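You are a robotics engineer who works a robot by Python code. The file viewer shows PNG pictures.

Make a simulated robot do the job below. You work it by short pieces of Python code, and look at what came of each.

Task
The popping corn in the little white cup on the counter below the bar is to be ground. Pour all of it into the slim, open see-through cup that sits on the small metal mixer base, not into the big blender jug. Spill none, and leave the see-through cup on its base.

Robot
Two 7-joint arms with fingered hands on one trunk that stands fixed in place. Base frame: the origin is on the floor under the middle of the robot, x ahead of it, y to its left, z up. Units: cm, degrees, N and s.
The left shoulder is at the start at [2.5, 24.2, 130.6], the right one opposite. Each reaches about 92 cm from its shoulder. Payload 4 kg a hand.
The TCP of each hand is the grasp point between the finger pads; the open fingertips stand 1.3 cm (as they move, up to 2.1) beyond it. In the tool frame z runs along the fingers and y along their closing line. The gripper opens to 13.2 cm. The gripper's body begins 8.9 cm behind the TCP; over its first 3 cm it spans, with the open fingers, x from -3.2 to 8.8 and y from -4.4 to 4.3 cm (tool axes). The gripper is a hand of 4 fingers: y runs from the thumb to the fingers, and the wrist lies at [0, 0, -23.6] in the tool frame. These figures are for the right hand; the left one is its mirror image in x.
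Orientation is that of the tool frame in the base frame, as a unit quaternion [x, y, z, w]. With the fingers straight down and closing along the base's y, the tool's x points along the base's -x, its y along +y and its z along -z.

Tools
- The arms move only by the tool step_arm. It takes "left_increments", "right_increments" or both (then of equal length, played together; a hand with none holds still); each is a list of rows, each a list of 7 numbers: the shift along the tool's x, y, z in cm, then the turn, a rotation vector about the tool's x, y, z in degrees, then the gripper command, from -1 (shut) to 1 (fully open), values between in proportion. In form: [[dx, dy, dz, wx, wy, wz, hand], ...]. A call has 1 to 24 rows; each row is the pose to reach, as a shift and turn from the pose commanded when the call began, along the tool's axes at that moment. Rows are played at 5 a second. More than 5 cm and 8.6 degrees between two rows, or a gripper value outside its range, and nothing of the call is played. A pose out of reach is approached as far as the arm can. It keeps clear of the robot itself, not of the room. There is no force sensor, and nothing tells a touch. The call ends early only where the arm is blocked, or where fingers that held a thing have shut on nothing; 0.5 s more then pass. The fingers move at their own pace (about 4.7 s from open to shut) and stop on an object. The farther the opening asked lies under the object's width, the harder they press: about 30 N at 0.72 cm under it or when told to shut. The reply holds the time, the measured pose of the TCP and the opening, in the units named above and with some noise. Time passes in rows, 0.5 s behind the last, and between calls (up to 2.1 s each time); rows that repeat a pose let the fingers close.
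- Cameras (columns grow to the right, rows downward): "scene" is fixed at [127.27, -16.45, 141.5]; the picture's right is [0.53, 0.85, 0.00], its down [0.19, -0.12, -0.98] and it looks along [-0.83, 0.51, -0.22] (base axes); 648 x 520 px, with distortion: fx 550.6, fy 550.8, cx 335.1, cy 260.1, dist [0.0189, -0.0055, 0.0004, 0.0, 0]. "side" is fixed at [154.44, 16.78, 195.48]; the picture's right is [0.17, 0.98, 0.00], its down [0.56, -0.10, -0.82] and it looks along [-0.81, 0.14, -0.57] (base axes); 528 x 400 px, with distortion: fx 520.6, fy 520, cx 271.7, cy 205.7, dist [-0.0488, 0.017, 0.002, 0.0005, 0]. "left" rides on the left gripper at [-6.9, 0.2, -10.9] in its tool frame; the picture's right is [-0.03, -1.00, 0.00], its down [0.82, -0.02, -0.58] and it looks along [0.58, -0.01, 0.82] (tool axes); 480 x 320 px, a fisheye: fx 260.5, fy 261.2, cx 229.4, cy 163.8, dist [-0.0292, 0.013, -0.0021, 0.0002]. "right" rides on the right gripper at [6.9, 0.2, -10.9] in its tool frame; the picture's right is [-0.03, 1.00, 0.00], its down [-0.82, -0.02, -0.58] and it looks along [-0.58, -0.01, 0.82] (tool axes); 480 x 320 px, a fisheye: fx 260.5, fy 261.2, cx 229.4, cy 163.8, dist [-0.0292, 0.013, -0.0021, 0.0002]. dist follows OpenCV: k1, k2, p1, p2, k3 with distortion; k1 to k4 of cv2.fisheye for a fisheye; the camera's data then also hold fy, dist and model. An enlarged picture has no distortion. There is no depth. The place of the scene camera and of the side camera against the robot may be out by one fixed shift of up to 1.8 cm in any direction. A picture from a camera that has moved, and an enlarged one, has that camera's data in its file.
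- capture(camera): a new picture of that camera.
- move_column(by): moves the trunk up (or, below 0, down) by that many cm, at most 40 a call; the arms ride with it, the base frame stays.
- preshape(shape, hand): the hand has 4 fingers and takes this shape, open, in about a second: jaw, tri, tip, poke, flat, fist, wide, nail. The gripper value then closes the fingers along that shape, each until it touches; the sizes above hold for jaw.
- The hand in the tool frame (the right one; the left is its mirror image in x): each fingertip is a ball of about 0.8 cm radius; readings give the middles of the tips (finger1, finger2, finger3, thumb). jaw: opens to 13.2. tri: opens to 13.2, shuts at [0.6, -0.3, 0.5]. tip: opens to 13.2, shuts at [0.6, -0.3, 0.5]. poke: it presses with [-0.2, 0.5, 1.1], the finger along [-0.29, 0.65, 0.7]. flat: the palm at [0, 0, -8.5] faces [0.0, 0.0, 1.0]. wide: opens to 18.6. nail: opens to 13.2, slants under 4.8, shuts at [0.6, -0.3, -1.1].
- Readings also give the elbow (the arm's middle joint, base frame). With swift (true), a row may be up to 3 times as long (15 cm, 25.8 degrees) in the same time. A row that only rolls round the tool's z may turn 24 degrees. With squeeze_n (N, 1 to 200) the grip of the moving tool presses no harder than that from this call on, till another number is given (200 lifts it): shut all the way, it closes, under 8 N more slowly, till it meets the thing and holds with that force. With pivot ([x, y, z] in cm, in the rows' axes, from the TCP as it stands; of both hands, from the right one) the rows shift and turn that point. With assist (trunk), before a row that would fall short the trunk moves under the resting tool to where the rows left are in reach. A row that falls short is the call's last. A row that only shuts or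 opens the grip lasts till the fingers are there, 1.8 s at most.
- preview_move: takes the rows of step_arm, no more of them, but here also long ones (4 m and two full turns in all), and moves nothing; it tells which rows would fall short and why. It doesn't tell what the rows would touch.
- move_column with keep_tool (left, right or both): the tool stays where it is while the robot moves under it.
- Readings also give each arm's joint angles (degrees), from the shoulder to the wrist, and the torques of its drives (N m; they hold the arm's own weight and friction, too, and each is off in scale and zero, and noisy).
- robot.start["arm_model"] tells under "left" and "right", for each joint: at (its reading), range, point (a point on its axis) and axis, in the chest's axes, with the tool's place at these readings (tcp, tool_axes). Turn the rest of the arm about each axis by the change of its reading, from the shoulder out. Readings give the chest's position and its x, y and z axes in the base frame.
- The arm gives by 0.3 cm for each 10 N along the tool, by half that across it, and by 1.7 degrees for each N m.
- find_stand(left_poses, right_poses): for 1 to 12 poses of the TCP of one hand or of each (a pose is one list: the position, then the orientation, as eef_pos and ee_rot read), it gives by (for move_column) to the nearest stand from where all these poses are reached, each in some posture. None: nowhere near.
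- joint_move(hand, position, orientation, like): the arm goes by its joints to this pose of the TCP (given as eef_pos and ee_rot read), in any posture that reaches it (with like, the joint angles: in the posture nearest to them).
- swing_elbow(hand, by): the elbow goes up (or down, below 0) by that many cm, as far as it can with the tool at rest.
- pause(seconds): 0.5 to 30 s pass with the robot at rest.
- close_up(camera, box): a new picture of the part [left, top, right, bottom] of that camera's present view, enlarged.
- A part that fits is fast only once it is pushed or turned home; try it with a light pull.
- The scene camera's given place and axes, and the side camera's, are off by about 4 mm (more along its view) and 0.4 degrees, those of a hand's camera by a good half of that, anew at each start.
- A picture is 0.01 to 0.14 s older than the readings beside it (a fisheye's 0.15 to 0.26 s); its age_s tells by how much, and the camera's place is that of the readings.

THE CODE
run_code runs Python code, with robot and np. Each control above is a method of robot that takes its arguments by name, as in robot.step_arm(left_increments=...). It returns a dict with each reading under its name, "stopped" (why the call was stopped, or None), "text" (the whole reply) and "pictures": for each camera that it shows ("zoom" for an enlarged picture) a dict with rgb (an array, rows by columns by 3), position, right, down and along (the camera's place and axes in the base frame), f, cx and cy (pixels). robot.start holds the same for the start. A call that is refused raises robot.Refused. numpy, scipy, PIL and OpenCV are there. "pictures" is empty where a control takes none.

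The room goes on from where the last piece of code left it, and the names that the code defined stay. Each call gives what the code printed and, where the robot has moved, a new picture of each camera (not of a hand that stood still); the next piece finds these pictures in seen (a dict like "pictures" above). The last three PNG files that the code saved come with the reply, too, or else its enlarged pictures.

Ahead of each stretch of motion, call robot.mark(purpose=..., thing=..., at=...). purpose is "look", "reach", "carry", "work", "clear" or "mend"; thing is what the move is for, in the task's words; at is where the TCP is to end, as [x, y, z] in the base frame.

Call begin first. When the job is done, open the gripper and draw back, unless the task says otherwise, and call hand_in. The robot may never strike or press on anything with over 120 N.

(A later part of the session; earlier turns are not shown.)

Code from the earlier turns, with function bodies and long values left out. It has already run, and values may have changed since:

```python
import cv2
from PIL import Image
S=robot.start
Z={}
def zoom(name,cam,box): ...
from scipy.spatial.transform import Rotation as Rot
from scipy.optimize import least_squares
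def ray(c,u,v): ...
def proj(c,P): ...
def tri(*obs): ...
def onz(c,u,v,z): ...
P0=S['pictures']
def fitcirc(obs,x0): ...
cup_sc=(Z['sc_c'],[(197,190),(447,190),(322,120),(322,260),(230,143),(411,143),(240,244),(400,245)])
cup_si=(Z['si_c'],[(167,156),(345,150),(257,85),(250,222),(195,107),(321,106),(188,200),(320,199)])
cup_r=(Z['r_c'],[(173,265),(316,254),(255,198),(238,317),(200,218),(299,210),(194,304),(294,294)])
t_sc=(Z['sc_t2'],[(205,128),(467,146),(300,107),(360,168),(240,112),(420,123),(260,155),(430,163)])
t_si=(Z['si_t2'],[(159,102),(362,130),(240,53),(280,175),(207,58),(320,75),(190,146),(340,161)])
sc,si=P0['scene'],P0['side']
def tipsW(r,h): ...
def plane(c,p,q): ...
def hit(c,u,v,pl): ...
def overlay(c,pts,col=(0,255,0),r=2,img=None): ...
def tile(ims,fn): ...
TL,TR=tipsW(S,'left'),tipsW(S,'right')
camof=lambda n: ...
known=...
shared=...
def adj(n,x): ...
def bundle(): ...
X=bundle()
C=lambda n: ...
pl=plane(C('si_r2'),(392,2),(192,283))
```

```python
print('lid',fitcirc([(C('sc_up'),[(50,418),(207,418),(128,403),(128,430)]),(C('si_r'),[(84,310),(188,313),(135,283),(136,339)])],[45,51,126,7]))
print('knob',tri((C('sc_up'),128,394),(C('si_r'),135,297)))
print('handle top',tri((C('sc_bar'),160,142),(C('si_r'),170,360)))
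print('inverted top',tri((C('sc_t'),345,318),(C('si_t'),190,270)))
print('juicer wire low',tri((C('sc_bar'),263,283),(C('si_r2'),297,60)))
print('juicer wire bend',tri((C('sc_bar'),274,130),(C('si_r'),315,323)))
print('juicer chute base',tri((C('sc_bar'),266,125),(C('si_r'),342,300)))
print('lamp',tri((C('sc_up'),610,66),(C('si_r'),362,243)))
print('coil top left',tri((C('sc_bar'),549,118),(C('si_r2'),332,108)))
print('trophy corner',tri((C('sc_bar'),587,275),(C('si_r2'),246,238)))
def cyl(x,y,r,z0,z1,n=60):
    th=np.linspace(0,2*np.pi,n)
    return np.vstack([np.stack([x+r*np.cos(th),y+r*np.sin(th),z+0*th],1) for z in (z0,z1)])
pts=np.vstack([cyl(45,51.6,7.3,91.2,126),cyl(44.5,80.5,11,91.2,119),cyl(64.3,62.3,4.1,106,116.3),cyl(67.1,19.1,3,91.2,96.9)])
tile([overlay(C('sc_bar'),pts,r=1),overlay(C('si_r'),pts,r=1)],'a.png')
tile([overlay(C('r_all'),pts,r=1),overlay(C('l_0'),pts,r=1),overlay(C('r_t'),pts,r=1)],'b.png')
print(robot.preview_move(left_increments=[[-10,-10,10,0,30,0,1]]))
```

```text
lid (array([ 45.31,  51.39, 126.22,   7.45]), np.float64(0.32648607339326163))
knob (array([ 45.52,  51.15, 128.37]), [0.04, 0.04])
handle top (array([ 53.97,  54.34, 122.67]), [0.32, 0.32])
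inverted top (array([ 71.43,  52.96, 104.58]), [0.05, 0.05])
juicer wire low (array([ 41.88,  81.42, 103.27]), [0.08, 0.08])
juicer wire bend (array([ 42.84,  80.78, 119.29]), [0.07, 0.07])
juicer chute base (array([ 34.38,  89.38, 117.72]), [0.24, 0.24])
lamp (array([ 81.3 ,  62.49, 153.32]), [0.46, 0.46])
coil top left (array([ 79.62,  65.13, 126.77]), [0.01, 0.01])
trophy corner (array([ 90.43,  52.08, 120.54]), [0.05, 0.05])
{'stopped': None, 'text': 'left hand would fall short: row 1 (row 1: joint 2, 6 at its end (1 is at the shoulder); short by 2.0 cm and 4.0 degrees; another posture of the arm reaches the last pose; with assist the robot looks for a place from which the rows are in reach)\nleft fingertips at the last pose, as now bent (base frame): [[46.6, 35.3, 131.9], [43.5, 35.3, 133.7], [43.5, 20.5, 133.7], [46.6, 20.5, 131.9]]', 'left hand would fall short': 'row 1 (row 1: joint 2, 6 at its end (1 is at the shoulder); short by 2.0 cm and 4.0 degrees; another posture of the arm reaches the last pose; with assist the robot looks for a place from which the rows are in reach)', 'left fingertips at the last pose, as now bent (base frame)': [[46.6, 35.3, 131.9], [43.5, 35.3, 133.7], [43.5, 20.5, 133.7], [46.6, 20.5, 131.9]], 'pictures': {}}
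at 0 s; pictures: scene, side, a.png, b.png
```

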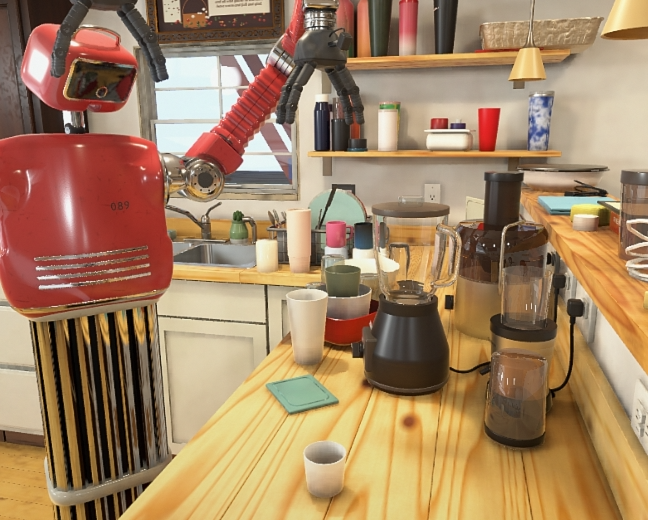

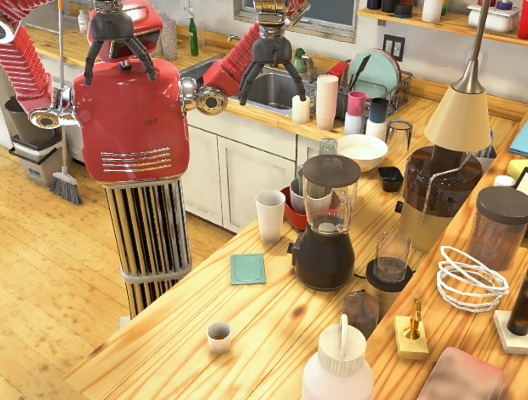

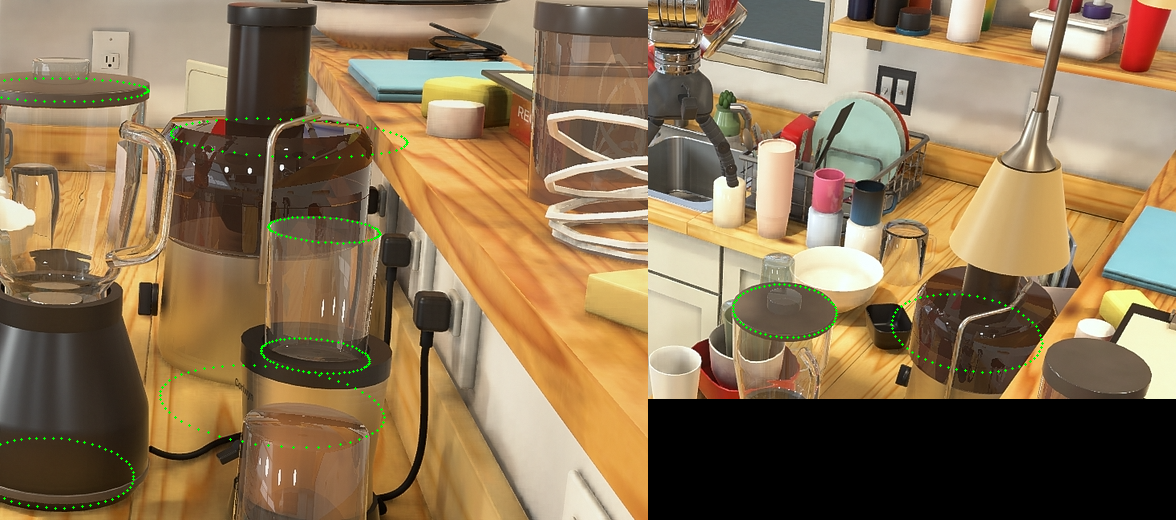

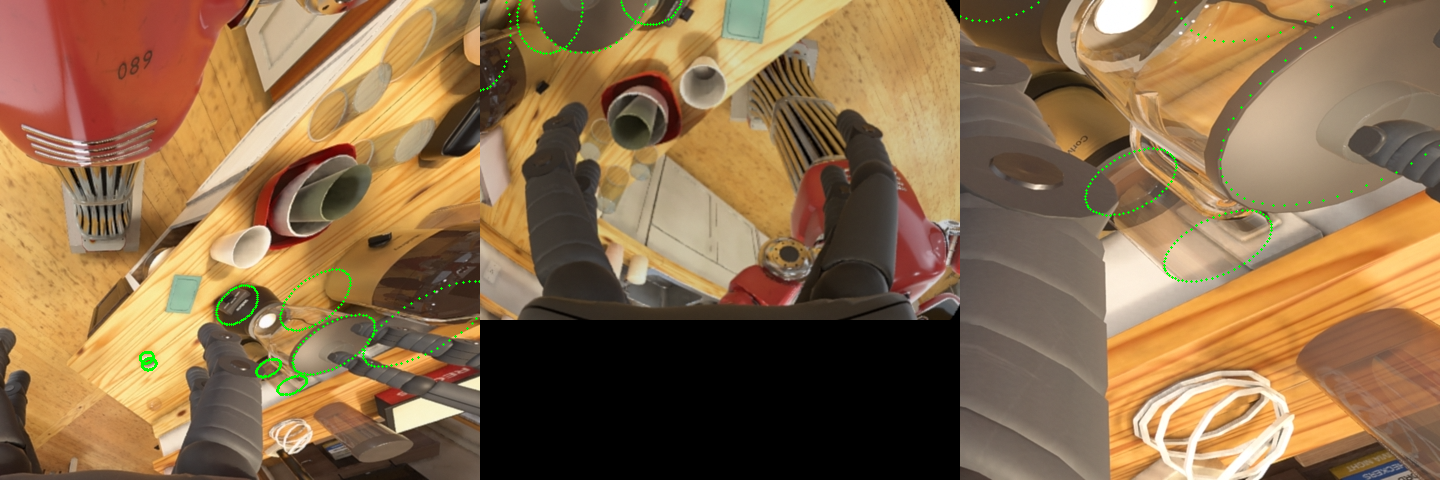

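```python
AM=S['arm_model']['left']
Q0=np.array(AM['at']);RNG=np.array(AM['range']);PT=np.array(AM['point']);AX=np.array(AM['axis']);AX/=np.linalg.norm(AX,axis=1)[:,None]
CH_R=np.array(S['chest axes']).T;CH_P=np.array(S['chest position'])
T_R=Rot.from_matrix(np.array(AM['tool_axes']).T).as_matrix();T_P=np.array(AM['tcp'])
def rod(a,t):
    K=np.array([[0,-a[2],a[1]],[a[2],0,-a[0]],[-a[1],a[0],0]]);return np.eye(3)+np.sin(t)*K+(1-np.cos(t))*K@K
def fk(q,dz=0):
    R=CH_R.copy();p=CH_P+[0,0,dz];pts=[];axs=[]
    for i in range(7):
        pts.append(R@PT[i]+p);axs.append(R@AX[i])
        Ri=rod(AX[i],np.radians(q[i]-Q0[i]));p=p+R@(PT[i]-Ri@PT[i]);R=R@Ri
    return R@T_P+p,R@T_R,np.array(pts),np.array(axs)
def ik(p,R,q,dz=0,it=60,null=None):
    q=np.array(q,float)
    for k in range(it):
        pp,RR,pts,axs=fk(q,dz)
        e=np.r_[(p-pp)/30,Rot.from_matrix(R@RR.T).as_rotvec()]
        n=np.linalg.norm(e)
        if n<1e-4 and null is None:break
        J=np.vstack([np.cross(axs,pp-pts).T/30,axs.T])
        Ji=J.T@np.linalg.inv(J@J.T+1e-4*np.eye(6))
        d=Ji@e*min(1,0.3/max(n,1e-9))
        if null is not None and k<it-4: d+=(np.eye(7)-Ji@J)@np.radians(null-q)*0.3
        q=np.clip(q+np.degrees(d),RNG[:,0],RNG[:,1])
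    return q,n
p,R,pts,_=fk(S['left_joint angles']);print(p,pts,S['left_elbow'])
def Rg(h,th):
    h,th=np.radians([h,th]);z=np.array([np.cos(h)*np.cos(th),np.sin(h)*np.cos(th),-np.sin(th)]);y=np.array([-np.sin(h),np.cos(h),0]);return np.stack([np.cross(y,z),y,z],1)
rng=np.random.default_rng(0)
def fam(p,R,dz=0,n=40):
    out=[]
    for k in range(n):
        q,e=ik(p,R,rng.uniform(RNG[:,0],RNG[:,1]),dz)
        if e<1e-3: out.append(np.r_[q,fk(q,dz)[2][3]])
    out=np.array(out)
    return out[np.argsort(out[:,-1])] if len(out) else out
np.set_printoptions(precision=1,suppress=True,linewidth=170)
print(fam(np.array([67.1,19.1,94.2]),Rg(20,22)))
print(fam(np.array([66,58,120]),Rg(80,22)))
```

```text
[ 35.24  37.95 143.27] [[  2.42  17.08 130.6 ]
 [  2.42  24.27 130.6 ]
 [  2.5   31.58 138.29]
 [  5.51  47.7  157.09]
 [ 15.19  45.97 161.79]
 [ 35.23  37.94 166.9 ]
 [ 35.24  37.95 161.4 ]] [5.75, 47.82, 157.39]
[[  20.7    3.2  -24.9   87.3  139.4   57.1  -34.5   17.    25.    98.2]
 [  16.   -17.8   -0.7   87.3  130.9   40.5  -56.4   14.    13.4   98.9]
 [  16.2  -23.     5.2   87.3  130.    36.2  -62.3   13.9   10.7   99.9]
 [  16.2  -23.     5.2   87.3  -50.   -36.2  117.7   13.9   10.7   99.9]
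 [  16.2  -23.     5.2   87.3  -50.   -36.2  117.7   13.9   10.7   99.9]
 [  29.3   15.7  -43.4   87.3  148.4   66.7  -19.7   20.7   31.8  101.2]
 [  35.6   20.9  -54.3   87.3  153.9   70.8  -11.7   23.1   34.6  103.7]
 [  38.8   22.9  -59.6   87.3  -23.5  -72.5  172.    24.2   35.6  105. ]
 [  38.8   22.9  -59.6   87.3  -23.5  -72.5  172.    24.2   35.6  105. ]
 [  38.8   22.9  -59.6   87.3  -23.5  -72.5  172.    24.2   35.6  105. ]
 [  54.6   27.7  -83.5   87.3  -11.7  -77.4 -172.    28.9   38.   111.4]
 [  54.7   27.7  -83.6   87.3  -11.6  -77.4 -171.9   29.    38.   111.5]
 [  75.5   24.7 -114.5   87.3    4.3  -78.8 -151.1   34.2   36.5  120.5]
 [  83.8   20.1 -127.7   87.3   11.7  -77.4 -141.4   35.9   34.1  124.4]]
[[  58.2   12.5    1.4   63.8  -55.5  -87.2  144.4   33.1   32.   114.5]
 [  58.2   13.7   -0.5   63.8  -53.7  -88.2  145.1   32.9   32.6  114.5]
 [  58.6   18.3   -8.6   63.8  134.1   92.1  -31.7   32.5   35.   115.1]
 [  58.8   19.6  -10.7   63.7  136.1   93.   -30.7   32.4   35.6  115.3]
 [  62.4   -3.    28.7   63.8   98.8   71.1  -42.1   34.8   23.9  116. ]
 [  63.6   30.5  -32.9   63.8  -23.1 -100.1  159.9   31.4   40.8  118.5]
 [  66.3   33.6  -40.9   63.7  164.   101.4  -16.1   31.2   42.1  119.9]
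 [  70.3  -12.5   50.9   63.8 -101.9  -57.8  138.3   35.9   19.   120. ]
 [  72.5  -14.    55.9   63.8 -106.7  -55.   139.1   36.1   18.2  121.1]
 [  85.    41.8  -81.5   63.8 -164.   101.4    2.5   30.7   45.6  128. ]
 [  85.    41.8  -81.5   63.8 -164.   101.4    2.5   30.7   45.6  128. ]
 [  89.4  -19.    90.    63.8   35.    40.1  -26.4   36.8   15.6  129.6]
 [  91.   -19.    93.    63.8 -149.1  -39.3  155.7   36.9   15.7  130.4]
 [  94.5   41.7  -99.9   63.8   29.   -98.5 -170.3   30.8   45.5  131.8]
 [  93.9  -18.7   98.8   63.8 -157.1  -37.9  160.1   36.9   15.8  131.9]
 [  96.3  -18.3  103.5   63.8   16.    37.   -16.1   36.9   16.   133. ]
 [  98.6  -17.7  108.    63.8    9.1   36.5  -12.1   36.8   16.3  134.2]
 [ 100.7   40.3 -112.3   63.8 -142.4   95.6   14.1   31.    45.   134.3]
 [ 102.4   39.8 -115.7   63.8 -140.    94.7   15.3   31.1   44.8  135. ]
 [ 100.8  -16.9  112.5   63.8    2.1   36.3   -8.    36.8   16.7  135.3]
 [ 101.7  -16.5  114.3   63.8   -0.7   36.3   -6.4   36.8   16.9  135.8]
 [ 102.4  -16.2  115.7   63.8   -3.1   36.3   -5.    36.7   17.1  136.1]
 [ 111.8   -9.4  137.3   63.8  143.3  -40.5 -166.3   36.2   20.6  141. ]
 [ 115.2   30.5 -147.    63.8   63.   -82.9 -155.4   32.1   40.8  141. ]
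 [ 115.2   -5.1  147.    63.8  129.7  -44.6 -160.    35.8   22.8  142.7]]
at 0 s; pictures: none, as the robot has not moved
```

```python
ZC=91.2
CUP=np.array([67.1,19.12]);RIM=96.9;TG=np.array([64.3,62.3,116.3])
def sd_cyl(P,x,y,r,z0,z1):
    a=np.hypot(P[:,0]-x,P[:,1]-y)-r;b=np.maximum(z0-P[:,2],P[:,2]-z1)
    return np.minimum(np.maximum(a,b),0)+np.hypot(np.maximum(a,0),np.maximum(b,0))
OB={'blender':(45.3,51.4,7.6,91,126.4),'bbase':(46,52,8.8,91,104),'knob':(45.5,51.2,3,120,128.6),'handle':(53.5,54.2,2.6,108,124),
'inv':(71.4,53,4.8,91,105),'tgt':(64.3,62.3,4.15,100,116.3),'base':(64.3,62.3,5.8,91,107.5),'juicer':(34.5,89,12,91,120),'chute':(34.5,89,5,91,131),
'tall':(26.7,38.8,4.6,91,106.6),'bowls':(24,55,10,91,110),'lamp':(81.3,62.5,6.5,153,250),'coil':(85,68,7.5,118,127.5),'jar':(74.5,79.5,7,118,134),'trophy':(95,53,6,118,130)}
def dists(P,r):
    d={k:(sd_cyl(P,*v)-r).min() for k,v in OB.items()}
    a=(139.2-P[:,0]-P[:,1])/2**.5;b=P[:,2]-118.4
    d['bar']=(np.minimum(np.maximum(a,b),0)+np.hypot(np.maximum(a,0),np.maximum(b,0))-r).min()
    a=(51-P[:,0]-P[:,1])/2**.5;b=P[:,2]-ZC
    d['counter']=(np.minimum(np.maximum(a,b),0)+np.hypot(np.maximum(a,0),np.maximum(b,0))-r).min()
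    return d
def handpts(w):
    L=[]
    for sx in(-1.8,1.8):
        for sy in(-1,1):
            y=w/2+0.8
            L+=[[sx,sy*y,0.5,0.9],[sx,sy*y,-0.7,0.9],[sx,sy*y,-2,1.2],[sx,sy*(y+0.8),-3.6,1.2],[sx,sy*max(y,5.5),-5.2,1.3],[sx,sy*5,-7,1.3]]
            L+=[[sx*0.8,sy*2.6,-10.5,2.4]]
    L+=[[0,0,-13,4],[0,0,-16,3.6],[0,0,-19,4],[0,0,-23.6,5.5],[-7.2,0,-11.5,2],[-7.5,0,-13.5,2]]
    return np.array(L)
def armpts(pts):
    L=[]
    for a,b,r in((pts[1],pts[3],6),(pts[3],pts[5],5.5)):
        L+=[np.r_[a+(b-a)*t,r] for t in np.linspace(0,1,9)]
    return np.array(L)
def clear(q,dz,w):
    p,R,pts,_=fk(q,dz);H=handpts(w);A=armpts(pts)
    dh=dists(H[:,:3]@R.T+p,H[:,3]);da=dists(A[:,:3],A[:,3])
    kh=sorted(dh,key=dh.get)[:2];ka=min(da,key=da.get)
    return 'hand '+' '.join('%s %.1f'%(k,dh[k]) for k in kh)+' | arm %s %.1f'%(ka,da[ka])
def Rz(a):return rod([0,0,1],np.radians(a))
# cup frame: origin rim centre, x = hand heading, z up
TH=20
G_R=Rg(0,TH);G_P=np.array([0,0,-2.85])+G_R[:,2]*0.3
def pourpose(T,ph,beta,lip):
    # ph: world heading of the pour, beta: pour direction in the cup frame
    Rc=Rz(ph)@rod([0,1,0],np.radians(T))@Rz(-beta)
    o=lip-Rc@(Rz(beta)@[3,0,0])
    return o+Rc@G_P,Rc@G_R
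def sim(poses,q,dz,w=5.6,every=1,lab=None):
    for i,(p,R) in enumerate(poses):
        q,e=ik(p,R,q,dz)
        if i%every==0 or i==len(poses)-1:
            pts=fk(q,dz)[2];print(lab[i] if lab is not None else i,np.round(q),'e%.2f'%e,'el',pts[3],'wr',pts[5],clear(q,dz,w))
    return q
for ph,beta in((120,40),(-55,-40)):
  for dz in (15,):
    u=Rz(ph)[:,0];Ts=np.arange(0,136,5)
    poses=[pourpose(T,ph,beta,TG-1.5*u+[0,0,np.interp(T,[0,60,90],[8,4.5,2])]) for T in Ts]
    for seed in ([75,40,-85,60,10,-90,-150],[75,40,-85,60,160,90,0],[75,40,-85,60,-160,90,0]):
        print(ph,beta,dz,seed)
        sim(poses,seed,dz,every=4,lab=Ts)
```

```text
120 40 15 [75, 40, -85, 60, 10, -90, -150]
0 [  75.   37.  -88.   53.   15.  -91. -165.] e0.00 el [ 31.5  42.9 137.4] wr [ 62.7  36.8 129.4] hand tgt 2.3 handle 2.8 | arm blender 2.6
20 [  75.   43.  -79.   61.   24.  -87. -160.] e0.00 el [ 29.4  46.2 138.4] wr [ 61.3  39.4 134.7] hand tgt 1.6 handle 3.1 | arm knob 4.2
40 [  73.   50.  -70.   67.   35.  -80. -155.] e0.00 el [ 26.5  49.4 138.8] wr [ 58.8  43.7 138.6] hand tgt 1.9 handle 2.7 | arm knob 4.9
60 [  69.   57.  -62.   71.   47.  -69. -153.] e0.00 el [ 23.   52.4 138.7] wr [ 55.6  49.2 140.5] hand handle 2.2 tgt 2.6 | arm knob 5.7
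80 [  62.   63.  -55.   71.   64.  -55. -154.] e0.00 el [ 19.3  54.6 138.2] wr [ 52.   55.4 139.5] hand tgt 1.3 handle 2.0 | arm knob 5.2
100 [  53.   67.  -47.   68.   88.  -43. -164.] e0.00 el [ 16.3  55.9 137.3] wr [ 48.6  61.3 136.9] hand tgt 1.0 handle 1.4 | arm knob 5.1
120 [  33.   54.   -4.   61.   92.  -52. -172.] e0.12 el [ 16.1  52.7 129.3] wr [ 45.7  66.4 132.9] hand handle 1.3 tgt 1.7 | arm blender 2.6
135 [  33.   43.   17.   53.   90.  -62. -172.] e0.27 el [ 18.4  49.  125.8] wr [ 44.   69.2 128.7] hand handle 1.9 tgt 2.6 | arm blender 2.0
120 40 15 [75, 40, -85, 60, 160, 90, 0]
0 [ 59.  31. -47.  53. 164.  91.  -1.] e0.00 el [ 30.2  40.5 130.6] wr [ 62.7  36.8 129.4] hand tgt 2.3 handle 2.8 | arm blender 0.8
20 [ 53.  29. -24.  61. 164.  89.  -4.] e0.00 el [ 29.1  40.1 128.4] wr [ 61.3  39.4 134.7] hand tgt 1.6 handle 3.1 | arm blender 0.9
40 [ 50.  22.   1.  67. 164.  86. -11.] e0.00 el [ 29.1  37.5 126.2] wr [ 58.8  43.7 138.6] hand tgt 1.9 handle 2.7 | arm blender 1.3
60 [ 52.  13.  26.  71. 164.  84. -22.] e0.00 el [ 30.7  33.4 126.2] wr [ 55.6  49.2 140.5] hand handle 2.2 tgt 2.6 | arm blender 2.0
80 [ 60.   6.  52.  71. 164.  83. -34.] e0.00 el [ 33.3  30.5 129.2] wr [ 52.   55.4 139.5] hand tgt 1.3 handle 2.0 | arm knob 1.9
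100 [ 70.   7.  75.  68. 164.  86. -43.] e0.00 el [ 35.2  31.5 134. ] wr [ 48.6  61.3 136.9] hand tgt 1.0 handle 1.4 | arm knob 1.7
120 [ 78.  14.  94.  61. 164.  90. -47.] e0.00 el [ 35.   35.7 137.5] wr [ 45.7  66.4 132.9] hand handle 1.3 tgt 1.5 | arm knob 0.9
135 [ 79.  21. 107.  53. 164.  92. -47.] e0.00 el [ 33.5  39.7 138.3] wr [ 44.   69.2 128.7] hand handle 1.6 tgt 1.9 | arm blender 0.4
120 40 15 [75, 40, -85, 60, -160, 90, 0]
0 [  76.   37.  -89.   53. -164.   91.   15.] e0.00 el [ 31.6  42.9 137.6] wr [ 62.7  36.8 129.4] hand tgt 2.3 handle 2.8 | arm blender 2.7
20 [  76.   43.  -80.   61. -155.   87.   21.] e0.00 el [ 29.4  46.2 138.7] wr [ 61.3  39.4 134.7] hand tgt 1.6 handle 3.1 | arm knob 4.2
40 [  74.   50.  -71.   67. -145.   79.   25.] e0.00 el [ 26.5  49.5 139.1] wr [ 58.8  43.7 138.6] hand tgt 1.9 handle 2.7 | arm knob 5.0
60 [  70.   57.  -64.   71. -132.   69.   28.] e0.00 el [ 23.   52.4 139. ] wr [ 55.6  49.2 140.5] hand handle 2.2 tgt 2.6 | arm knob 5.8
80 [  63.   63.  -57.   71. -116.   55.   27.] e0.00 el [ 19.3  54.7 138.4] wr [ 52.   55.3 139.5] hand tgt 1.3 handle 2.0 | arm knob 5.2
100 [ 54.  67. -49.  68. -92.  42.  16.] e0.00 el [ 16.3  56.  137.6] wr [ 48.6  61.3 136.9] hand tgt 1.0 handle 1.4 | arm knob 5.1
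120 [ 42.  66. -36.  61. -61.  38.  -4.] e0.00 el [ 14.7  55.9 135.3] wr [ 45.7  66.4 132.9] hand handle 1.3 tgt 1.5 | arm blender 3.9
135 [ 35.  61. -24.  53. -45.  44. -17.] e0.00 el [ 14.8  54.7 132.3] wr [ 44.   69.2 128.7] hand handle 1.6 tgt 1.9 | arm blender 4.0
-55 -40 15 [75, 40, -85, 60, 10, -90, -150]
0 [  38.   72.  -42.   56.  -28.   36. -172.] e0.00 el [ 12.   57.2 136.5] wr [ 40.5  71.7 129.4] hand tgt 2.3 handle 4.1 | arm juicer 5.9
20 [  53.   77.  -59.   64.  -59.   33. -150.] e0.00 el [ 11.9  58.  140.2] wr [ 42.2  69.2 134.7] hand tgt 1.6 handle 4.0 | arm blender 7.9
40 [  66.   76.  -68.   69.  -93.   42. -129.] e0.00 el [ 13.3  57.8 141.7] wr [ 45.1  65.2 138.6] hand tgt 1.9 handle 3.7 | arm blender 8.2
60 [  72.   71.  -72.   72. -116.   56. -121.] e0.00 el [ 16.2  56.8 141.9] wr [ 48.8  59.9 140.5] hand tgt 2.6 handle 2.9 | arm knob 7.7
80 [  76.   64.  -78.   71. -132.   69. -120.] e0.00 el [ 20.1  54.8 141.6] wr [ 52.8  54.1 139.5] hand tgt 1.3 handle 2.3 | arm knob 5.8
100 [  79.   56.  -84.   67. -145.   81. -123.] e0.00 el [ 24.4  51.8 141.1] wr [ 56.8  48.5 136.9] hand tgt 1.0 handle 1.5 | arm knob 3.9
120 [  80.   47.  -92.   59. -154.   89. -128.] e0.00 el [ 28.4  47.8 140.2] wr [ 60.1  43.7 132.9] hand handle 1.3 tgt 1.5 | arm knob 2.4
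135 [  79.   39.  -98.   50. -160.   92. -132.] e0.00 el [ 31.   44.2 138.8] wr [ 62.   41.  128.7] hand handle 1.3 tgt 1.9 | arm blender 1.2
-55 -40 15 [75, 40, -85, 60, 160, 90, 0]
0 [ 47.  74. -58.  56. 164. -35.   2.] e0.00 el [ 12.3  57.6 138.2] wr [ 40.5  71.7 129.4] hand tgt 2.3 handle 4.1 | arm juicer 5.9
20 [ 64.  78. -74.  64. 128. -30.  27.] e0.00 el [ 12.1  58.2 141.6] wr [ 42.2  69.3 134.7] hand tgt 1.6 handle 4.0 | arm blender 7.9
40 [ 77.  76. -84.  69.  91. -38.  51.] e0.00 el [ 13.4  57.9 143.2] wr [ 45.1  65.2 138.6] hand tgt 1.9 handle 3.7 | arm blender 8.2
60 [ 83.  72. -88.  72.  67. -53.  61.] e0.00 el [ 16.3  56.9 143.8] wr [ 48.8  59.9 140.5] hand tgt 2.6 handle 2.9 | arm knob 7.9
80 [ 86.  64. -93.  71.  52. -66.  63.] e0.00 el [ 20.3  54.9 143.8] wr [ 52.8  54.1 139.5] hand tgt 1.3 handle 2.3 | arm knob 6.1
100 [ 87.  56. -99.  67.  42. -78.  62.] e0.00 el [ 24.8  51.7 143.5] wr [ 56.8  48.5 136.9] hand tgt 1.0 handle 1.5 | arm knob 4.5
120 [  86.   46. -106.   59.   34.  -86.   57.] e0.00 el [ 29.   47.5 142.6] wr [ 60.1  43.7 132.9] hand handle 1.3 tgt 1.5 | arm knob 3.3
135 [  84.   38. -111.   50.   30.  -90.   52.] e0.00 el [ 31.7  43.8 140.9] wr [ 62.   41.  128.7] hand handle 1.3 tgt 1.9 | arm blender 2.0
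-55 -40 15 [75, 40, -85, 60, -160, 90, 0]
0 [  81.   75. -110.   56. -164.  -34.  -16.] e0.00 el [ 14.   57.7 142.6] wr [ 40.5  71.7 129.4] hand tgt 2.3 handle 4.1 | arm juicer 5.9
20 [ 124.   72. -147.   65. -164.  -25.   -8.] e0.58 el [ 14.4  57.4 150.3] wr [ 44.   68.2 141.4] hand jar 6.6 handle 9.7 | arm blender 12.1
40 [ 152.   87. -147.   59. -164.  -50.   10.] e1.80 el [  6.3  59.5 147.3] wr [ 33.   78.4 149.7] hand chute 14.1 lamp 19.5 | arm chute 14.1
60 [ 158.   90. -147.   51. -164.  -61.   11.] e2.28 el [  5.5  59.6 146.3] wr [ 28.8  82.3 150.7] hand chute 14.5 juicer 25.2 | arm chute 14.5
80 [ -61.  147.  -33.   82. -164.   -5.   15.] e0.85 el [ 28.9  44.9 157. ] wr [ 39.1  63.6 132.1] hand juicer 0.8 blender 2.8 | arm blender 2.8
100 [ -66.  147.  -40.   97. -164.  -15.   63.] e2.06 el [ 29.7  45.2 154.6] wr [ 28.5  62.3 126.6] hand bowls -3.7 juicer 5.8 | arm blender 6.3
120 [ -66.  147.  -44.   78. -164.  -34.   73.] e2.17 el [ 29.5  45.3 154.7] wr [ 35.2  68.9 132.6] hand juicer -1.6 chute 5.4 | arm blender 8.4
135 [ -66.  147.  -48.   66. -164.  -44.   70.] e2.20 el [ 29.4  45.4 154.8] wr [ 38.5  71.9 137.8] hand juicer -4.2 chute 0.5 | arm chute 8.7
at 0 s; pictures: none, as the robot has not moved
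```

```python
def swivel_family(p,R,dz):
    out=[]
    Rsave=RNG.copy()
    RNG[:,0]=-400;RNG[:,1]=400;RNG[3]=[2,144]
    q=np.array([50,10,0,60,-40,-70,140.])
    for j3 in np.arange(0,-151,-15):
        RNG[2]=[j3,j3];q[2]=j3
        q,e=ik(p,R,q,dz,it=300)
        out.append(np.r_[q,e])
    RNG[:]=Rsave
    return np.array(out)
def wrap(a):return (a+180)%360-180
def flip(q):
    q=q.copy();q[4]+=180;q[5]*=-1;q[6]+=180;return wrap(q)
def jdev(qa,qb,dz):
    P=np.array([fk(qa+(qb-qa)*t,dz)[0] for t in np.linspace(0,1,31)])
    d=P[-1]-P[0];t=np.clip((P-P[0])@d/(d@d),0,1)
    return np.linalg.norm(P-P[0]-t[:,None]*d,axis=1).max(),P[:,2].min()
for dz in (0,15):
  for h in (0,20):
    R=Rg(h,TH);p=np.r_[CUP,94.05]
    print('grasp',dz,h)
    for r in swivel_family(p,R,dz):
        q=wrap(r[:7]);print(np.round(q),np.round(flip(q)[4:]),'%.3f'%r[7],fk(q,dz)[2][3],clear(q,dz,5.6))
```

```text
grasp 0 0
[ 13.  -8.   0.  93.  -7. -34.  89.] [173.  34. -91.] 0.000 [12.5 19.3 96.9] hand counter 0.1 tall 16.7 | arm counter 3.1
[ 15.   6. -15.  93. -15. -38. 115.] [165.  38. -65.] 0.000 [13.6 27.4 97.1] hand counter 0.1 tall 16.7 | arm counter 2.2
[ 20.  19. -30.  93. -19. -42. 137.] [161.  42. -43.] 0.000 [15.9 34.2 99.3] hand counter 0.1 tall 16.7 | arm tall -1.0
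[ 28.  28. -45.  93. -20. -46. 154.] [160.  46. -26.] 0.000 [ 18.7  38.9 102.7] hand counter 0.1 tall 16.7 | arm tall -5.1
[ 37.  34. -60.  93. -20. -50. 168.] [160.  50. -12.] 0.000 [ 21.6  41.8 106.5] hand counter 0.1 tall 16.7 | arm tall -6.7
[ 47.  37. -75.  93. -19. -53. 179.] [161.  53.  -1.] 0.000 [ 24.4  43.4 110.3] hand counter 0.1 tall 16.7 | arm bowls -4.3
[  57.   38.  -90.   93.  -17.  -56. -170.] [163.  56.  10.] 0.000 [ 27.   43.9 114.1] hand counter 0.1 tall 16.7 | arm bowls -1.6
[  68.   37. -105.   93.  -15.  -58. -160.] [165.  58.  20.] 0.000 [ 29.6  43.4 118. ] hand counter 0.1 tall 16.7 | arm tall 2.0
[  78.   34. -120.   93.  -12.  -60. -149.] [168.  60.  31.] 0.000 [ 32.   41.8 122. ] hand counter 0.1 tall 16.7 | arm blender 2.8
[  87.   28. -135.   93.   -8.  -62. -137.] [172.  62.  43.] 0.000 [ 34.4  38.9 126.1] hand counter 0.1 tall 16.7 | arm blender 3.0
[  95.   19. -150.   93.   -4.  -63. -123.] [176.  63.  57.] 0.000 [ 36.5  34.2 130. ] hand counter 0.1 tall 16.7 | arm counter 5.4
grasp 0 20
[ 15. -18.   0.  87. -52. -37. 126.] [128.  37. -54.] 0.000 [13.7 13.1 98.8] hand counter 0.1 bbase 22.7 | arm counter 4.6
[ 17.  -5. -15.  87. -48. -48. 139.] [132.  48. -41.] 0.000 [15.  20.3 97.6] hand counter 0.1 bbase 22.7 | arm counter 3.7
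[ 22.   7. -30.  87. -41. -58. 152.] [139.  58. -28.] 0.000 [17.5 27.  98.6] hand counter 0.1 bbase 22.7 | arm counter 2.7
[ 29.  16. -45.  87. -34. -66. 163.] [146.  66. -17.] 0.000 [ 20.7  32.1 101.2] hand counter 0.1 bbase 22.7 | arm tall -1.6
[ 38.  23. -60.  87. -26. -72. 174.] [154.  72.  -6.] 0.000 [ 24.   35.5 104.7] hand counter 0.1 bbase 22.7 | arm tall -6.3
[  48.   26.  -75.   87.  -19.  -76. -176.] [161.  76.   4.] 0.000 [ 27.   37.3 108.6] hand counter 0.1 bbase 22.7 | arm tall -4.0
[  58.   28.  -90.   87.  -11.  -78. -167.] [169.  78.  13.] 0.000 [ 29.9  37.9 112.7] hand counter 0.1 bbase 22.7 | arm tall -0.2
[  68.   26. -105.   87.   -4.  -80. -157.] [176.  80.  23.] 0.000 [ 32.5  37.3 117. ] hand counter 0.1 bbase 22.7 | arm tall 4.1
[  78.   23. -120.   87.    5.  -80. -146.] [-175.   80.   34.] 0.000 [ 34.8  35.5 121.4] hand counter 0.1 bbase 22.7 | arm counter 5.4
[  87.   16. -135.   87.   14.  -78. -135.] [-166.   78.   45.] 0.000 [ 36.7  32.1 125.8] hand counter 0.1 bbase 22.7 | arm counter 5.4
[  94.    7. -150.   87.   23.  -74. -123.] [-157.   74.   57.] 0.000 [ 37.8  27.  129.8] hand counter 0.1 bbase 22.7 | arm counter 5.4
grasp 15 0
[ 15.  -6.   0.  64. -23.  -8. 108.] [157.   8. -72.] 0.000 [ 13.7  20.8 112.1] hand counter 0.1 tall 16.7 | arm counter 5.4
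[ 16.   3. -15.  64. -49. -14. 149.] [131.  14. -31.] 0.000 [ 14.3  25.4 112.2] hand counter 0.1 tall 16.7 | arm counter 5.4
[ 19.  11. -30.  64. -53. -21. 169.] [127.  21. -11.] 0.000 [ 15.8  29.5 113.2] hand counter 0.1 tall 16.7 | arm tall 3.2
[  24.   17.  -45.   64.  -51.  -28. -179.] [129.  28.   1.] 0.000 [ 18.   32.8 114.9] hand counter 0.1 tall 16.7 | arm tall 1.6
[  31.   22.  -60.   64.  -48.  -34. -169.] [132.  34.  11.] 0.000 [ 20.4  35.1 117. ] hand counter 0.1 tall 16.7 | arm tall 1.8
[  38.   25.  -75.   64.  -43.  -40. -160.] [137.  40.  20.] 0.000 [ 23.   36.4 119.4] hand counter 0.1 tall 16.7 | arm tall 2.8
[  45.   26.  -90.   64.  -38.  -45. -151.] [142.  45.  29.] 0.000 [ 25.6  36.8 121.9] hand counter 0.1 tall 16.7 | arm tall 4.4
[  53.   25. -105.   64.  -32.  -49. -143.] [148.  49.  37.] 0.000 [ 28.2  36.4 124.4] hand counter 0.1 tall 16.7 | arm counter 5.4
[  60.   22. -120.   64.  -26.  -53. -134.] [154.  53.  46.] 0.000 [ 30.6  35.1 127. ] hand counter 0.1 tall 16.7 | arm counter 5.4
[  67.   17. -135.   64.  -19.  -56. -125.] [161.  56.  55.] 0.000 [ 32.8  32.8 129.4] hand counter 0.1 tall 16.7 | arm counter 5.4
[  72.   11. -150.   64.  -11.  -58. -115.] [169.  58.  65.] 0.000 [ 34.5  29.5 131.4] hand counter 0.1 tall 16.7 | arm counter 5.4
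grasp 15 20
[ 19. -13.   0.  56. -89. -27. 175.] [91. 27. -5.] 0.000 [ 15.9  16.3 113.8] hand counter 0.1 bbase 22.7 | arm counter 5.4
[ 20.  -6. -15.  56. -76. -35. 177.] [104.  35.  -3.] 0.000 [ 16.6  20.1 113.3] hand counter 0.1 bbase 22.7 | arm counter 5.4
[  23.    1.  -30.   56.  -65.  -42. -179.] [115.  42.   1.] 0.000 [ 18.   23.6 113.7] hand counter 0.1 bbase 22.7 | arm counter 5.4
[  27.    7.  -45.   56.  -54.  -49. -173.] [126.  49.   7.] 0.000 [ 20.   26.6 114.9] hand counter 0.1 bbase 22.7 | arm counter 5.4
[  33.   12.  -60.   56.  -44.  -55. -167.] [136.  55.  13.] 0.000 [ 22.3  28.7 116.6] hand counter 0.1 bbase 22.7 | arm counter 5.4
[  39.   14.  -75.   56.  -35.  -60. -160.] [145.  60.  20.] 0.000 [ 24.8  30.  118.7] hand counter 0.1 bbase 22.7 | arm counter 5.4
[  46.   15.  -90.   56.  -25.  -63. -153.] [155.  63.  27.] 0.000 [ 27.2  30.5 121. ] hand counter 0.1 bbase 22.7 | arm counter 5.4
[  53.   14. -105.   56.  -15.  -66. -146.] [165.  66.  34.] 0.000 [ 29.5  30.  123.4] hand counter 0.1 bbase 22.7 | arm counter 5.4
[  60.   12. -120.   56.   -5.  -67. -138.] [175.  67.  42.] 0.000 [ 31.6  28.7 125.9] hand counter 0.1 bbase 22.7 | arm counter 5.4
[  65.    7. -135.   56.    5.  -67. -129.] [-175.   67.   51.] 0.000 [ 33.3  26.6 128.2] hand counter 0.1 bbase 22.7 | arm counter 5.4
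[  70.    1. -150.   56.   16.  -66. -121.] [-164.   66.   59.] 0.000 [ 34.4  23.6 130.2] hand counter 0.1 bbase 22.7 | arm counter 5.4
at 0 s; pictures: none, as the robot has not moved
```

```python
def ph_for(T,beta,h):
    _,R=pourpose(T,0,beta,np.zeros(3));return h-np.degrees(np.arctan2(R[1,2],R[0,2]))
def cuppts():
    th=np.linspace(0,2*np.pi,36,endpoint=False)
    return np.vstack([np.stack([r*np.cos(th),r*np.sin(th),z+0*th],1) for r,z in((3,0),(2.93,-1.4),(2.85,-2.8),(2.77,-4.2),(2.65,-5.7))])
def cupclear(p,R):
    Rc=R@G_R.T;P=(cuppts()-G_P)@Rc.T+p;d=dists(P,0);k=sorted(d,key=d.get)[:2];return 'cup '+' '.join('%s %.1f'%(a,d[a]) for a in k)
for beta,h,dz in((35,90,18),(45,90,18),(45,85,18),(55,88,18)):
    Ts=np.arange(0,136,5);poses=[];lab=[]
    for T in Ts:
        ph=ph_for(T,beta,h);u=Rz(ph)[:,0]
        poses.append(pourpose(T,ph,beta,TG-1.5*u+[0,0,np.interp(T,[0,60,90],[8,4.5,2])]));lab.append('%d ph%d %s'%(T,ph,cupclear(*poses[-1])))
    print(beta,h,dz)
    sim(poses,[75,35,-100,60,25,-90,-160],dz,every=3,lab=lab)
qs=np.array(S['left_joint angles'])
for h,back,up in((10,12,4),(10,15,12),(0,15,12),(20,15,12)):
    R=Rg(h,TH+up);p=np.r_[CUP,94.05]-back*R[:,2]+[0,0,up/2]
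    for r in swivel_family(p,R,18)[4:10]:
        q=wrap(r[:7]);print(h,back,up,np.round(q),np.round(jdev(qs,q,18),1))
```

```text
78.   17.  -91.   10.   33.  -77. -163.] e0.00 el [ 36.3  31.6 140.9] wr [ 67.5  38.5 133.8] hand tgt 1.8 handle 4.5 | arm blender 9.4
30 ph137 cup tgt 1.6 bar 6.0 [ -66.  147.   42.    2.  118. -109. -172.] e1.27 el [ 31.7  41.8 158.5] wr [ 55.7  60.7 170.2] hand lamp 13.6 knob 18.1 | arm lamp 13.6
45 ph150 cup tgt 2.3 bar 4.5 [ -66.  147.   49.    2.  120. -103. -172.] e1.12 el [ 31.7  41.6 158.8] wr [ 55.7  60.6 170.4] hand lamp 10.9 jar 17.8 | arm lamp 13.6
60 ph170 cup tgt 2.8 bar 2.9 [ -66.  147.   49.    2.  124. -104. -172.] e1.19 el [ 31.7  41.6 158.8] wr [ 55.7  60.6 170.4] hand lamp 10.4 jar 18.4 | arm lamp 13.6
75 ph193 cup bar 1.8 tgt 2.7 [ -66.  147.   45.    2.  128. -113. -172.] e1.53 el [ 31.7  41.7 158.6] wr [ 55.7  60.7 170.3] hand lamp 13.0 knob 17.7 | arm lamp 13.6
90 ph212 cup bar 1.7 tgt 2.0 [ -66.  147.   45.    2.  138. -115. -172.] e1.95 el [ 31.7  41.7 158.6] wr [ 55.7  60.7 170.3] hand lamp 12.5 knob 18.2 | arm lamp 13.6
105 ph224 cup tgt 2.0 bar 2.6 [ -66.  147.   58.    2.  164. -115. -172.] e2.68 el [ 31.7  41.3 159.2] wr [ 55.7  60.5 170.5] hand lamp 13.5 knob 26.8 | arm lamp 13.6
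120 ph231 cup tgt 2.0 bar 4.1 [ -66.  147.   63.    2.  164. -115. -172.] e2.90 el [ 31.7  41.2 159.4] wr [ 55.7  60.5 170.6] hand lamp 13.6 knob 28.4 | arm lamp 13.7
135 ph235 cup tgt 2.0 bar 5.5 [ -66.  147.   66.    2.  164. -115. -172.] e3.05 el [ 31.6  41.2 159.6] wr [ 55.7  60.5 170.7] hand lamp 13.7 knob 28.9 | arm lamp 13.7
45 90 18
0 ph135 cup tgt 2.3 bar 6.3 [ -66.  147.   73.    2.   87.  -64. -172.] e1.66 el [ 31.6  41.  160. ] wr [ 55.7  60.4 170.8] hand lamp 6.4 jar 17.1 | arm lamp 13.7
15 ph140 cup tgt 1.7 bar 5.7 [ -66.  147.   69.    2.   99.  -80. -172.] e1.49 el [ 31.6  41.1 159.8] wr [ 55.7  60.5 170.7] hand lamp 5.7 jar 16.9 | arm lamp 13.7
30 ph148 cup tgt 1.6 bar 4.7 [ -66.  147.   64.    2.  105.  -87. -172.] e1.27 el [ 31.7  41.2 159.5] wr [ 55.7  60.5 170.6] hand lamp 7.2 jar 16.3 | arm lamp 13.7
45 ph161 cup tgt 2.3 bar 3.5 [ -66.  147.   60.    2.  111.  -93. -172.] e1.16 el [ 31.7  41.3 159.3] wr [ 55.7  60.5 170.5] hand lamp 8.0 jar 16.4 | arm lamp 13.6
60 ph176 cup bar 2.5 tgt 2.8 [ -66.  147.   57.    2.  115.  -99. -172.] e1.23 el [ 31.7  41.4 159.1] wr [ 55.7  60.5 170.5] hand lamp 9.4 jar 17.3 | arm lamp 13.6
75 ph193 cup bar 1.8 tgt 2.7 [ -66.  147.   53.    2.  117. -107. -172.] e1.47 el [ 31.7  41.5 159. ] wr [ 55.7  60.6 170.4] hand lamp 11.8 knob 18.3 | arm lamp 13.6
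90 ph207 cup bar 1.7 tgt 2.0 [ -66.  147.   50.    2.  116. -113. -172.] e1.76 el [ 31.7  41.6 158.8] wr [ 55.7  60.6 170.4] hand lamp 13.6 knob 17.8 | arm lamp 13.6
105 ph217 cup tgt 2.0 bar 2.7 [ -66.  147.   48.    2.  115. -115. -172.] e2.01 el [ 31.7  41.6 158.8] wr [ 55.7  60.6 170.3] hand lamp 13.6 knob 17.8 | arm lamp 13.6
120 ph223 cup tgt 2.0 bar 4.0 [ -66.  147.   49.    2.  115. -115. -172.] e2.23 el [ 31.7  41.6 158.8] wr [ 55.7  60.6 170.3] hand lamp 13.6 knob 17.8 | arm lamp 13.6
135 ph226 cup tgt 2.0 bar 5.5 [ -66.  147.   49.    2.  114. -115. -172.] e2.43 el [ 31.7  41.6 158.8] wr [ 55.7  60.6 170.4] hand lamp 13.6 knob 17.8 | arm lamp 13.6
45 85 18
0 ph130 cup tgt 2.3 bar 6.7 [  76.   27.  -99.   33.   25.  -85. -161.] e0.00 el [ 34.2  37.4 139.9] wr [ 65.3  37.  129.4] hand tgt 2.3 handle 3.9 | arm blender 5.5
15 ph135 cup tgt 1.7 bar 6.3 [  78.   27.  -92.   31.   30.  -82. -156.] e0.00 el [ 34.4  37.8 141.1] wr [ 66.2  38.6 133.2] hand tgt 1.7 handle 4.5 | arm blender 7.1
30 ph143 cup tgt 1.6 bar 5.3 [  80.   24.  -86.   21.   35.  -77. -150.] e0.00 el [ 35.3  36.  142.1] wr [ 67.2  41.  136.3] hand tgt 1.5 bar 4.8 | arm blender 8.9
45 ph156 cup tgt 2.3 bar 3.9 [ -66.  147.   52.    2.  116. -103. -172.] e1.18 el [ 31.7  41.5 158.9] wr [ 55.7  60.6 170.4] hand lamp 11.2 jar 17.9 | arm lamp 13.6
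60 ph171 cup bar 2.8 tgt 2.8 [ -66.  147.   53.    2.  117. -104. -172.] e1.22 el [ 31.7  41.5 159. ] wr [ 55.7  60.6 170.4] hand lamp 11.0 jar 18.3 | arm lamp 13.6
75 ph188 cup bar 2.0 tgt 2.7 [ -66.  147.   52.    2.  117. -109. -172.] e1.44 el [ 31.7  41.5 158.9] wr [ 55.7  60.6 170.4] hand lamp 12.4 knob 18.1 | arm lamp 13.6
90 ph202 cup bar 1.8 tgt 2.0 [ -66.  147.   50.    2.  116. -113. -172.] e1.72 el [ 31.7  41.5 158.8] wr [ 55.7  60.6 170.4] hand lamp 13.6 knob 17.8 | arm lamp 13.6
105 ph212 cup tgt 2.0 bar 2.7 [ -66.  147.   49.    2.  114. -115. -172.] e1.95 el [ 31.7  41.6 158.8] wr [ 55.7  60.6 170.4] hand lamp 13.6 knob 17.8 | arm lamp 13.6
120 ph218 cup tgt 2.0 bar 4.1 [ -66.  147.   50.    2.  112. -115. -172.] e2.17 el [ 31.7  41.5 158.8] wr [ 55.7  60.6 170.4] hand lamp 13.6 knob 17.8 | arm lamp 13.6
135 ph221 cup tgt 2.0 bar 5.5 [ -66.  147.   51.    2.  109. -115. -172.] e2.37 el [ 31.7  41.5 158.9] wr [ 55.7  60.6 170.4] hand lamp 13.6 knob 17.9 | arm lamp 13.6
55 88 18
0 ph143 cup tgt 2.3 bar 5.6 [ -66.  147.   75.    2.   94.  -71. -172.] e1.77 el [ 31.5  41.  160.1] wr [ 55.7  60.4 170.8] hand lamp 4.1 jar 16.6 | arm lamp 13.7
15 ph148 cup tgt 1.7 bar 4.9 [ -66.  147.   69.    2.  101.  -80. -172.] e1.51 el [ 31.6  41.1 159.7] wr [ 55.7  60.5 170.7] hand lamp 5.6 jar 17.0 | arm lamp 13.7
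30 ph156 cup tgt 1.6 bar 3.9 [ -66.  147.   64.    2.  106.  -87. -172.] e1.31 el [ 31.6  41.2 159.5] wr [ 55.7  60.5 170.6] hand lamp 7.0 jar 16.3 | arm lamp 13.7
45 ph167 cup tgt 2.3 bar 2.9 [ -66.  147.   61.    2.  110.  -93. -172.] e1.23 el [ 31.7  41.3 159.4] wr [ 55.7  60.5 170.6] hand lamp 8.0 jar 16.4 | arm lamp 13.7
60 ph179 cup bar 2.3 tgt 2.8 [ -66.  147.   59.    2.  112.  -99. -172.] e1.29 el [ 31.7  41.3 159.2] wr [ 55.7  60.5 170.5] hand lamp 9.4 jar 17.2 | arm lamp 13.6
75 ph191 cup bar 1.9 tgt 2.7 [ -66.  147.   57.    2.  112. -104. -172.] e1.47 el [ 31.7  41.4 159.1] wr [ 55.7  60.5 170.5] hand lamp 11.2 jar 18.2 | arm lamp 13.6
90 ph201 cup bar 1.8 tgt 2.0 [ -66.  147.   55.    2.  111. -108. -172.] e1.70 el [ 31.7  41.4 159.1] wr [ 55.7  60.6 170.5] hand lamp 12.7 knob 18.3 | arm lamp 13.6
105 ph209 cup tgt 2.0 bar 2.8 [ -66.  147.   55.    2.  109. -110. -172.] e1.91 el [ 31.7  41.4 159.1] wr [ 55.7  60.6 170.4] hand lamp 13.6 knob 18.1 | arm lamp 13.6
120 ph214 cup tgt 2.0 bar 4.1 [ -66.  147.   55.    2.  107. -110. -172.] e2.12 el [ 31.7  41.4 159.1] wr [ 55.7  60.6 170.5] hand lamp 13.6 knob 18.1 | arm lamp 13.6
135 ph216 cup tgt 2.0 bar 5.5 [ -66.  147.   58.    2.  105. -109. -172.] e2.31 el [ 31.7  41.3 159.2] wr [ 55.7  60.5 170.5] hand lamp 13.6 knob 18.2 | arm lamp 13.6
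10 12 4 [ 21.  27. -60.  93. -37. -62. 178.] [ 25.9 100.9]
10 12 4 [  31.   31.  -75.   93.  -32.  -68. -173.] [ 26.6 100.9]
10 12 4 [  42.   32.  -90.   93.  -26.  -73. -163.] [ 26.8 100.9]
10 12 4 [  52.   31. -105.   93.  -20.  -77. -154.] [ 26.4 100.9]
10 12 4 [  63.   27. -120.   93.  -13.  -80. -144.] [ 25.3 100.3]
10 12 4 [  72.   21. -135.   93.   -4.  -81. -132.] [23.4 98.8]
10 15 12 [ 26.  32. -60. 110. -18. -76. 166.] [ 23.1 108. ]
10 15 12 [ 38.  37. -75. 110. -13. -79. 178.] [ 23.4 108. ]
10 15 12 [  50.   38.  -90.  110.   -9.  -81. -172.] [ 23.3 108. ]
10 15 12 [  62.   37. -105.  110.   -4.  -82. -161.] [ 22.6 108. ]
10 15 12 [  74.   32. -120.  110.    2.  -82. -150.] [ 21.2 108. ]
10 15 12 [  85.   25. -135.  110.    8.  -81. -137.] [ 19.  107.3]
0 15 12 [ 26.  42. -60. 113. -13. -63. 164.] [ 19.7 108. ]
0 15 12 [ 38.  45. -75. 113. -12. -65. 174.] [ 20. 108.]
0 15 12 [  50.   46.  -90.  113.  -10.  -67. -176.] [ 20. 108.]
0 15 12 [  62.   45. -105.  113.   -9.  -68. -166.] [ 19.6 108. ]
0 15 12 [  74.   42. -120.  113.   -6.  -69. -156.] [ 18.8 108. ]
0 15 12 [  85.   35. -135.  113.   -4.  -71. -143.] [ 17.4 108. ]
20 15 12 [ 28.  23. -60. 104. -23. -86. 169.] [ 27. 108.]
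20 15 12 [  39.   27.  -75.  104.  -14.  -90. -179.] [ 27.4 108. ]
20 15 12 [  51.   29.  -90.  104.   -6.  -92. -168.] [ 27.1 108. ]
20 15 12 [  64.   27. -105.  104.    3.  -92. -156.] [ 26.  107.9]
20 15 12 [  75.   23. -120.  104.   12.  -90. -144.] [ 24.1 107.3]
20 15 12 [  86.   15. -135.  104.   22.  -86. -130.] [ 21.1 106. ]
at 0 s; pictures: none, as the robot has not moved
```

```python
def ikj3(p,R,dz,j3,seed=(70,40,-90,60,20,-80,-130)):
    Rs=RNG.copy();RNG[4]=[-400,400];RNG[6]=[-400,400];RNG[2]=[j3,j3];RNG[3]=[8,144];q=np.array(seed,float);q[2]=j3
    q,e=ik(p,R,q,dz,it=80);RNG[:]=Rs;return q,e
def cl(q,dz,w=5.6,skip=('tgt','counter')):
    p,R,pts,_=fk(q,dz);H=handpts(w);A=armpts(pts)
    dh=dists(H[:,:3]@R.T+p,H[:,3]);da=dists(A[:,:3],A[:,3])
    return min(v for k,v in dh.items() if k not in skip),min(da.values())
dz=16
for beta in (30,42):
  print('beta',beta)
  for T in (40,70,90,110,130):
    s='T%3d '%T
    for ph in range(105,230,15):
        u=Rz(ph)[:,0];p,R=pourpose(T,ph,beta,TG-1.3*u+[0,0,np.interp(T,[0,60,90],[8,4.5,2])])
        d=np.linalg.norm(p-23.6*R[:,2]-[2.42,24.27,130.6+dz])
        if d>67: s+='| %d: far %.0f          '%(ph,d);continue
        q,e=ikj3(p,R,dz,-85);a,b=cl(q,dz)
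        s+='| %d: %.0f %4.1f %4.1f %4.0f'%(ph,d,a,b,q[6])
    print(s)
```

```text
beta 30
T 40 | 105: 59  1.5  7.0 -161| 120: 63  3.2  7.6 -153| 135: far 68          | 150: far 73          | 165: far 77          | 180: far 82          | 195: far 85          | 210: far 88          | 225: far 90          
T 70 | 105: 61  1.2  8.8 -171| 120: 62  2.6  8.7 -153| 135: 63  3.7  8.9 -138| 150: 66  4.9  9.0 -128| 165: far 68          | 180: far 71          | 195: far 74          | 210: far 77          | 225: far 80          
T 90 | 105: 64  1.2  8.7 -189| 120: 62  2.1  7.8 -163| 135: 61  2.6  7.2 -138| 150: 62  3.7  7.0 -116| 165: 63  4.0  7.0  -99| 180: 64  3.4  7.2  -87| 195: 67  3.6  7.6  -79| 210: far 70          | 225: far 73          
T110 | 105: far 67          | 120: 64  1.9  7.5 -184| 135: 61  2.3  6.0 -151| 150: 59  1.7  4.5 -109| 165: 58  1.8  3.7  -78| 180: 58 -0.0  3.8  -61| 195: 60 -0.8  4.3  -49| 210: 63  0.3  4.8  -42| 225: 66  2.7  5.9  -37
T130 | 105: far 71          | 120: 66  2.2  6.4 -207| 135: 61  1.8  3.7 -196| 150: 58  0.4  0.4 -112| 165: 55 -1.8 -1.8  -35| 180: 55 -2.3 -2.3  -26| 195: 56 -4.3 -1.2  -21| 210: 58 -1.2  0.2  -17| 225: 62  1.8  1.9  -14
beta 42
T 40 | 105: 56  0.5  5.1 -159| 120: 60  2.5  5.8 -150| 135: 64  4.2  6.7 -144| 150: far 69          | 165: far 74          | 180: far 79          | 195: far 83          | 210: far 87          | 225: far 90          
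T 70 | 105: 58  0.3  6.3 -169| 120: 58  2.0  6.2 -146| 135: 60  2.9  6.6 -129| 150: 62  4.5  6.9 -118| 165: 66  4.7  7.4 -111| 180: far 69          | 195: far 73          | 210: far 77          | 225: far 80          
T 90 | 105: 61  0.5  6.3 -190| 120: 59  1.3  4.9 -153| 135: 58  1.3  4.2 -122| 150: 59  2.0  4.2 -102| 165: 60  2.4  4.6  -88| 180: 63  2.1  5.2  -80| 195: 67  2.8  6.2  -75| 210: far 71          | 225: far 74          
T110 | 105: 64  1.4  6.5 -213| 120: 60  1.2  4.1 -184| 135: 58  0.7  2.4 -122| 150: 56  0.1  0.7  -80| 165: 56  0.2  1.0  -63| 180: 58 -1.4  1.8  -53| 195: 61 -1.1  2.9  -47| 210: 65  1.2  4.1  -43| 225: far 69          
T130 | 105: far 68          | 120: 63  1.4  4.1 -222| 135: 58 -0.5 -0.5  -59| 150: 56 -2.2 -2.2  -22| 165: 54 -4.3 -4.3  -25| 180: 55 -3.0 -3.1  -24| 195: 57 -3.0 -1.5  -22| 210: 61  0.2  0.3  -20| 225: 66  3.3  2.4  -19
at 0 s; pictures: none, as the robot has not moved
```

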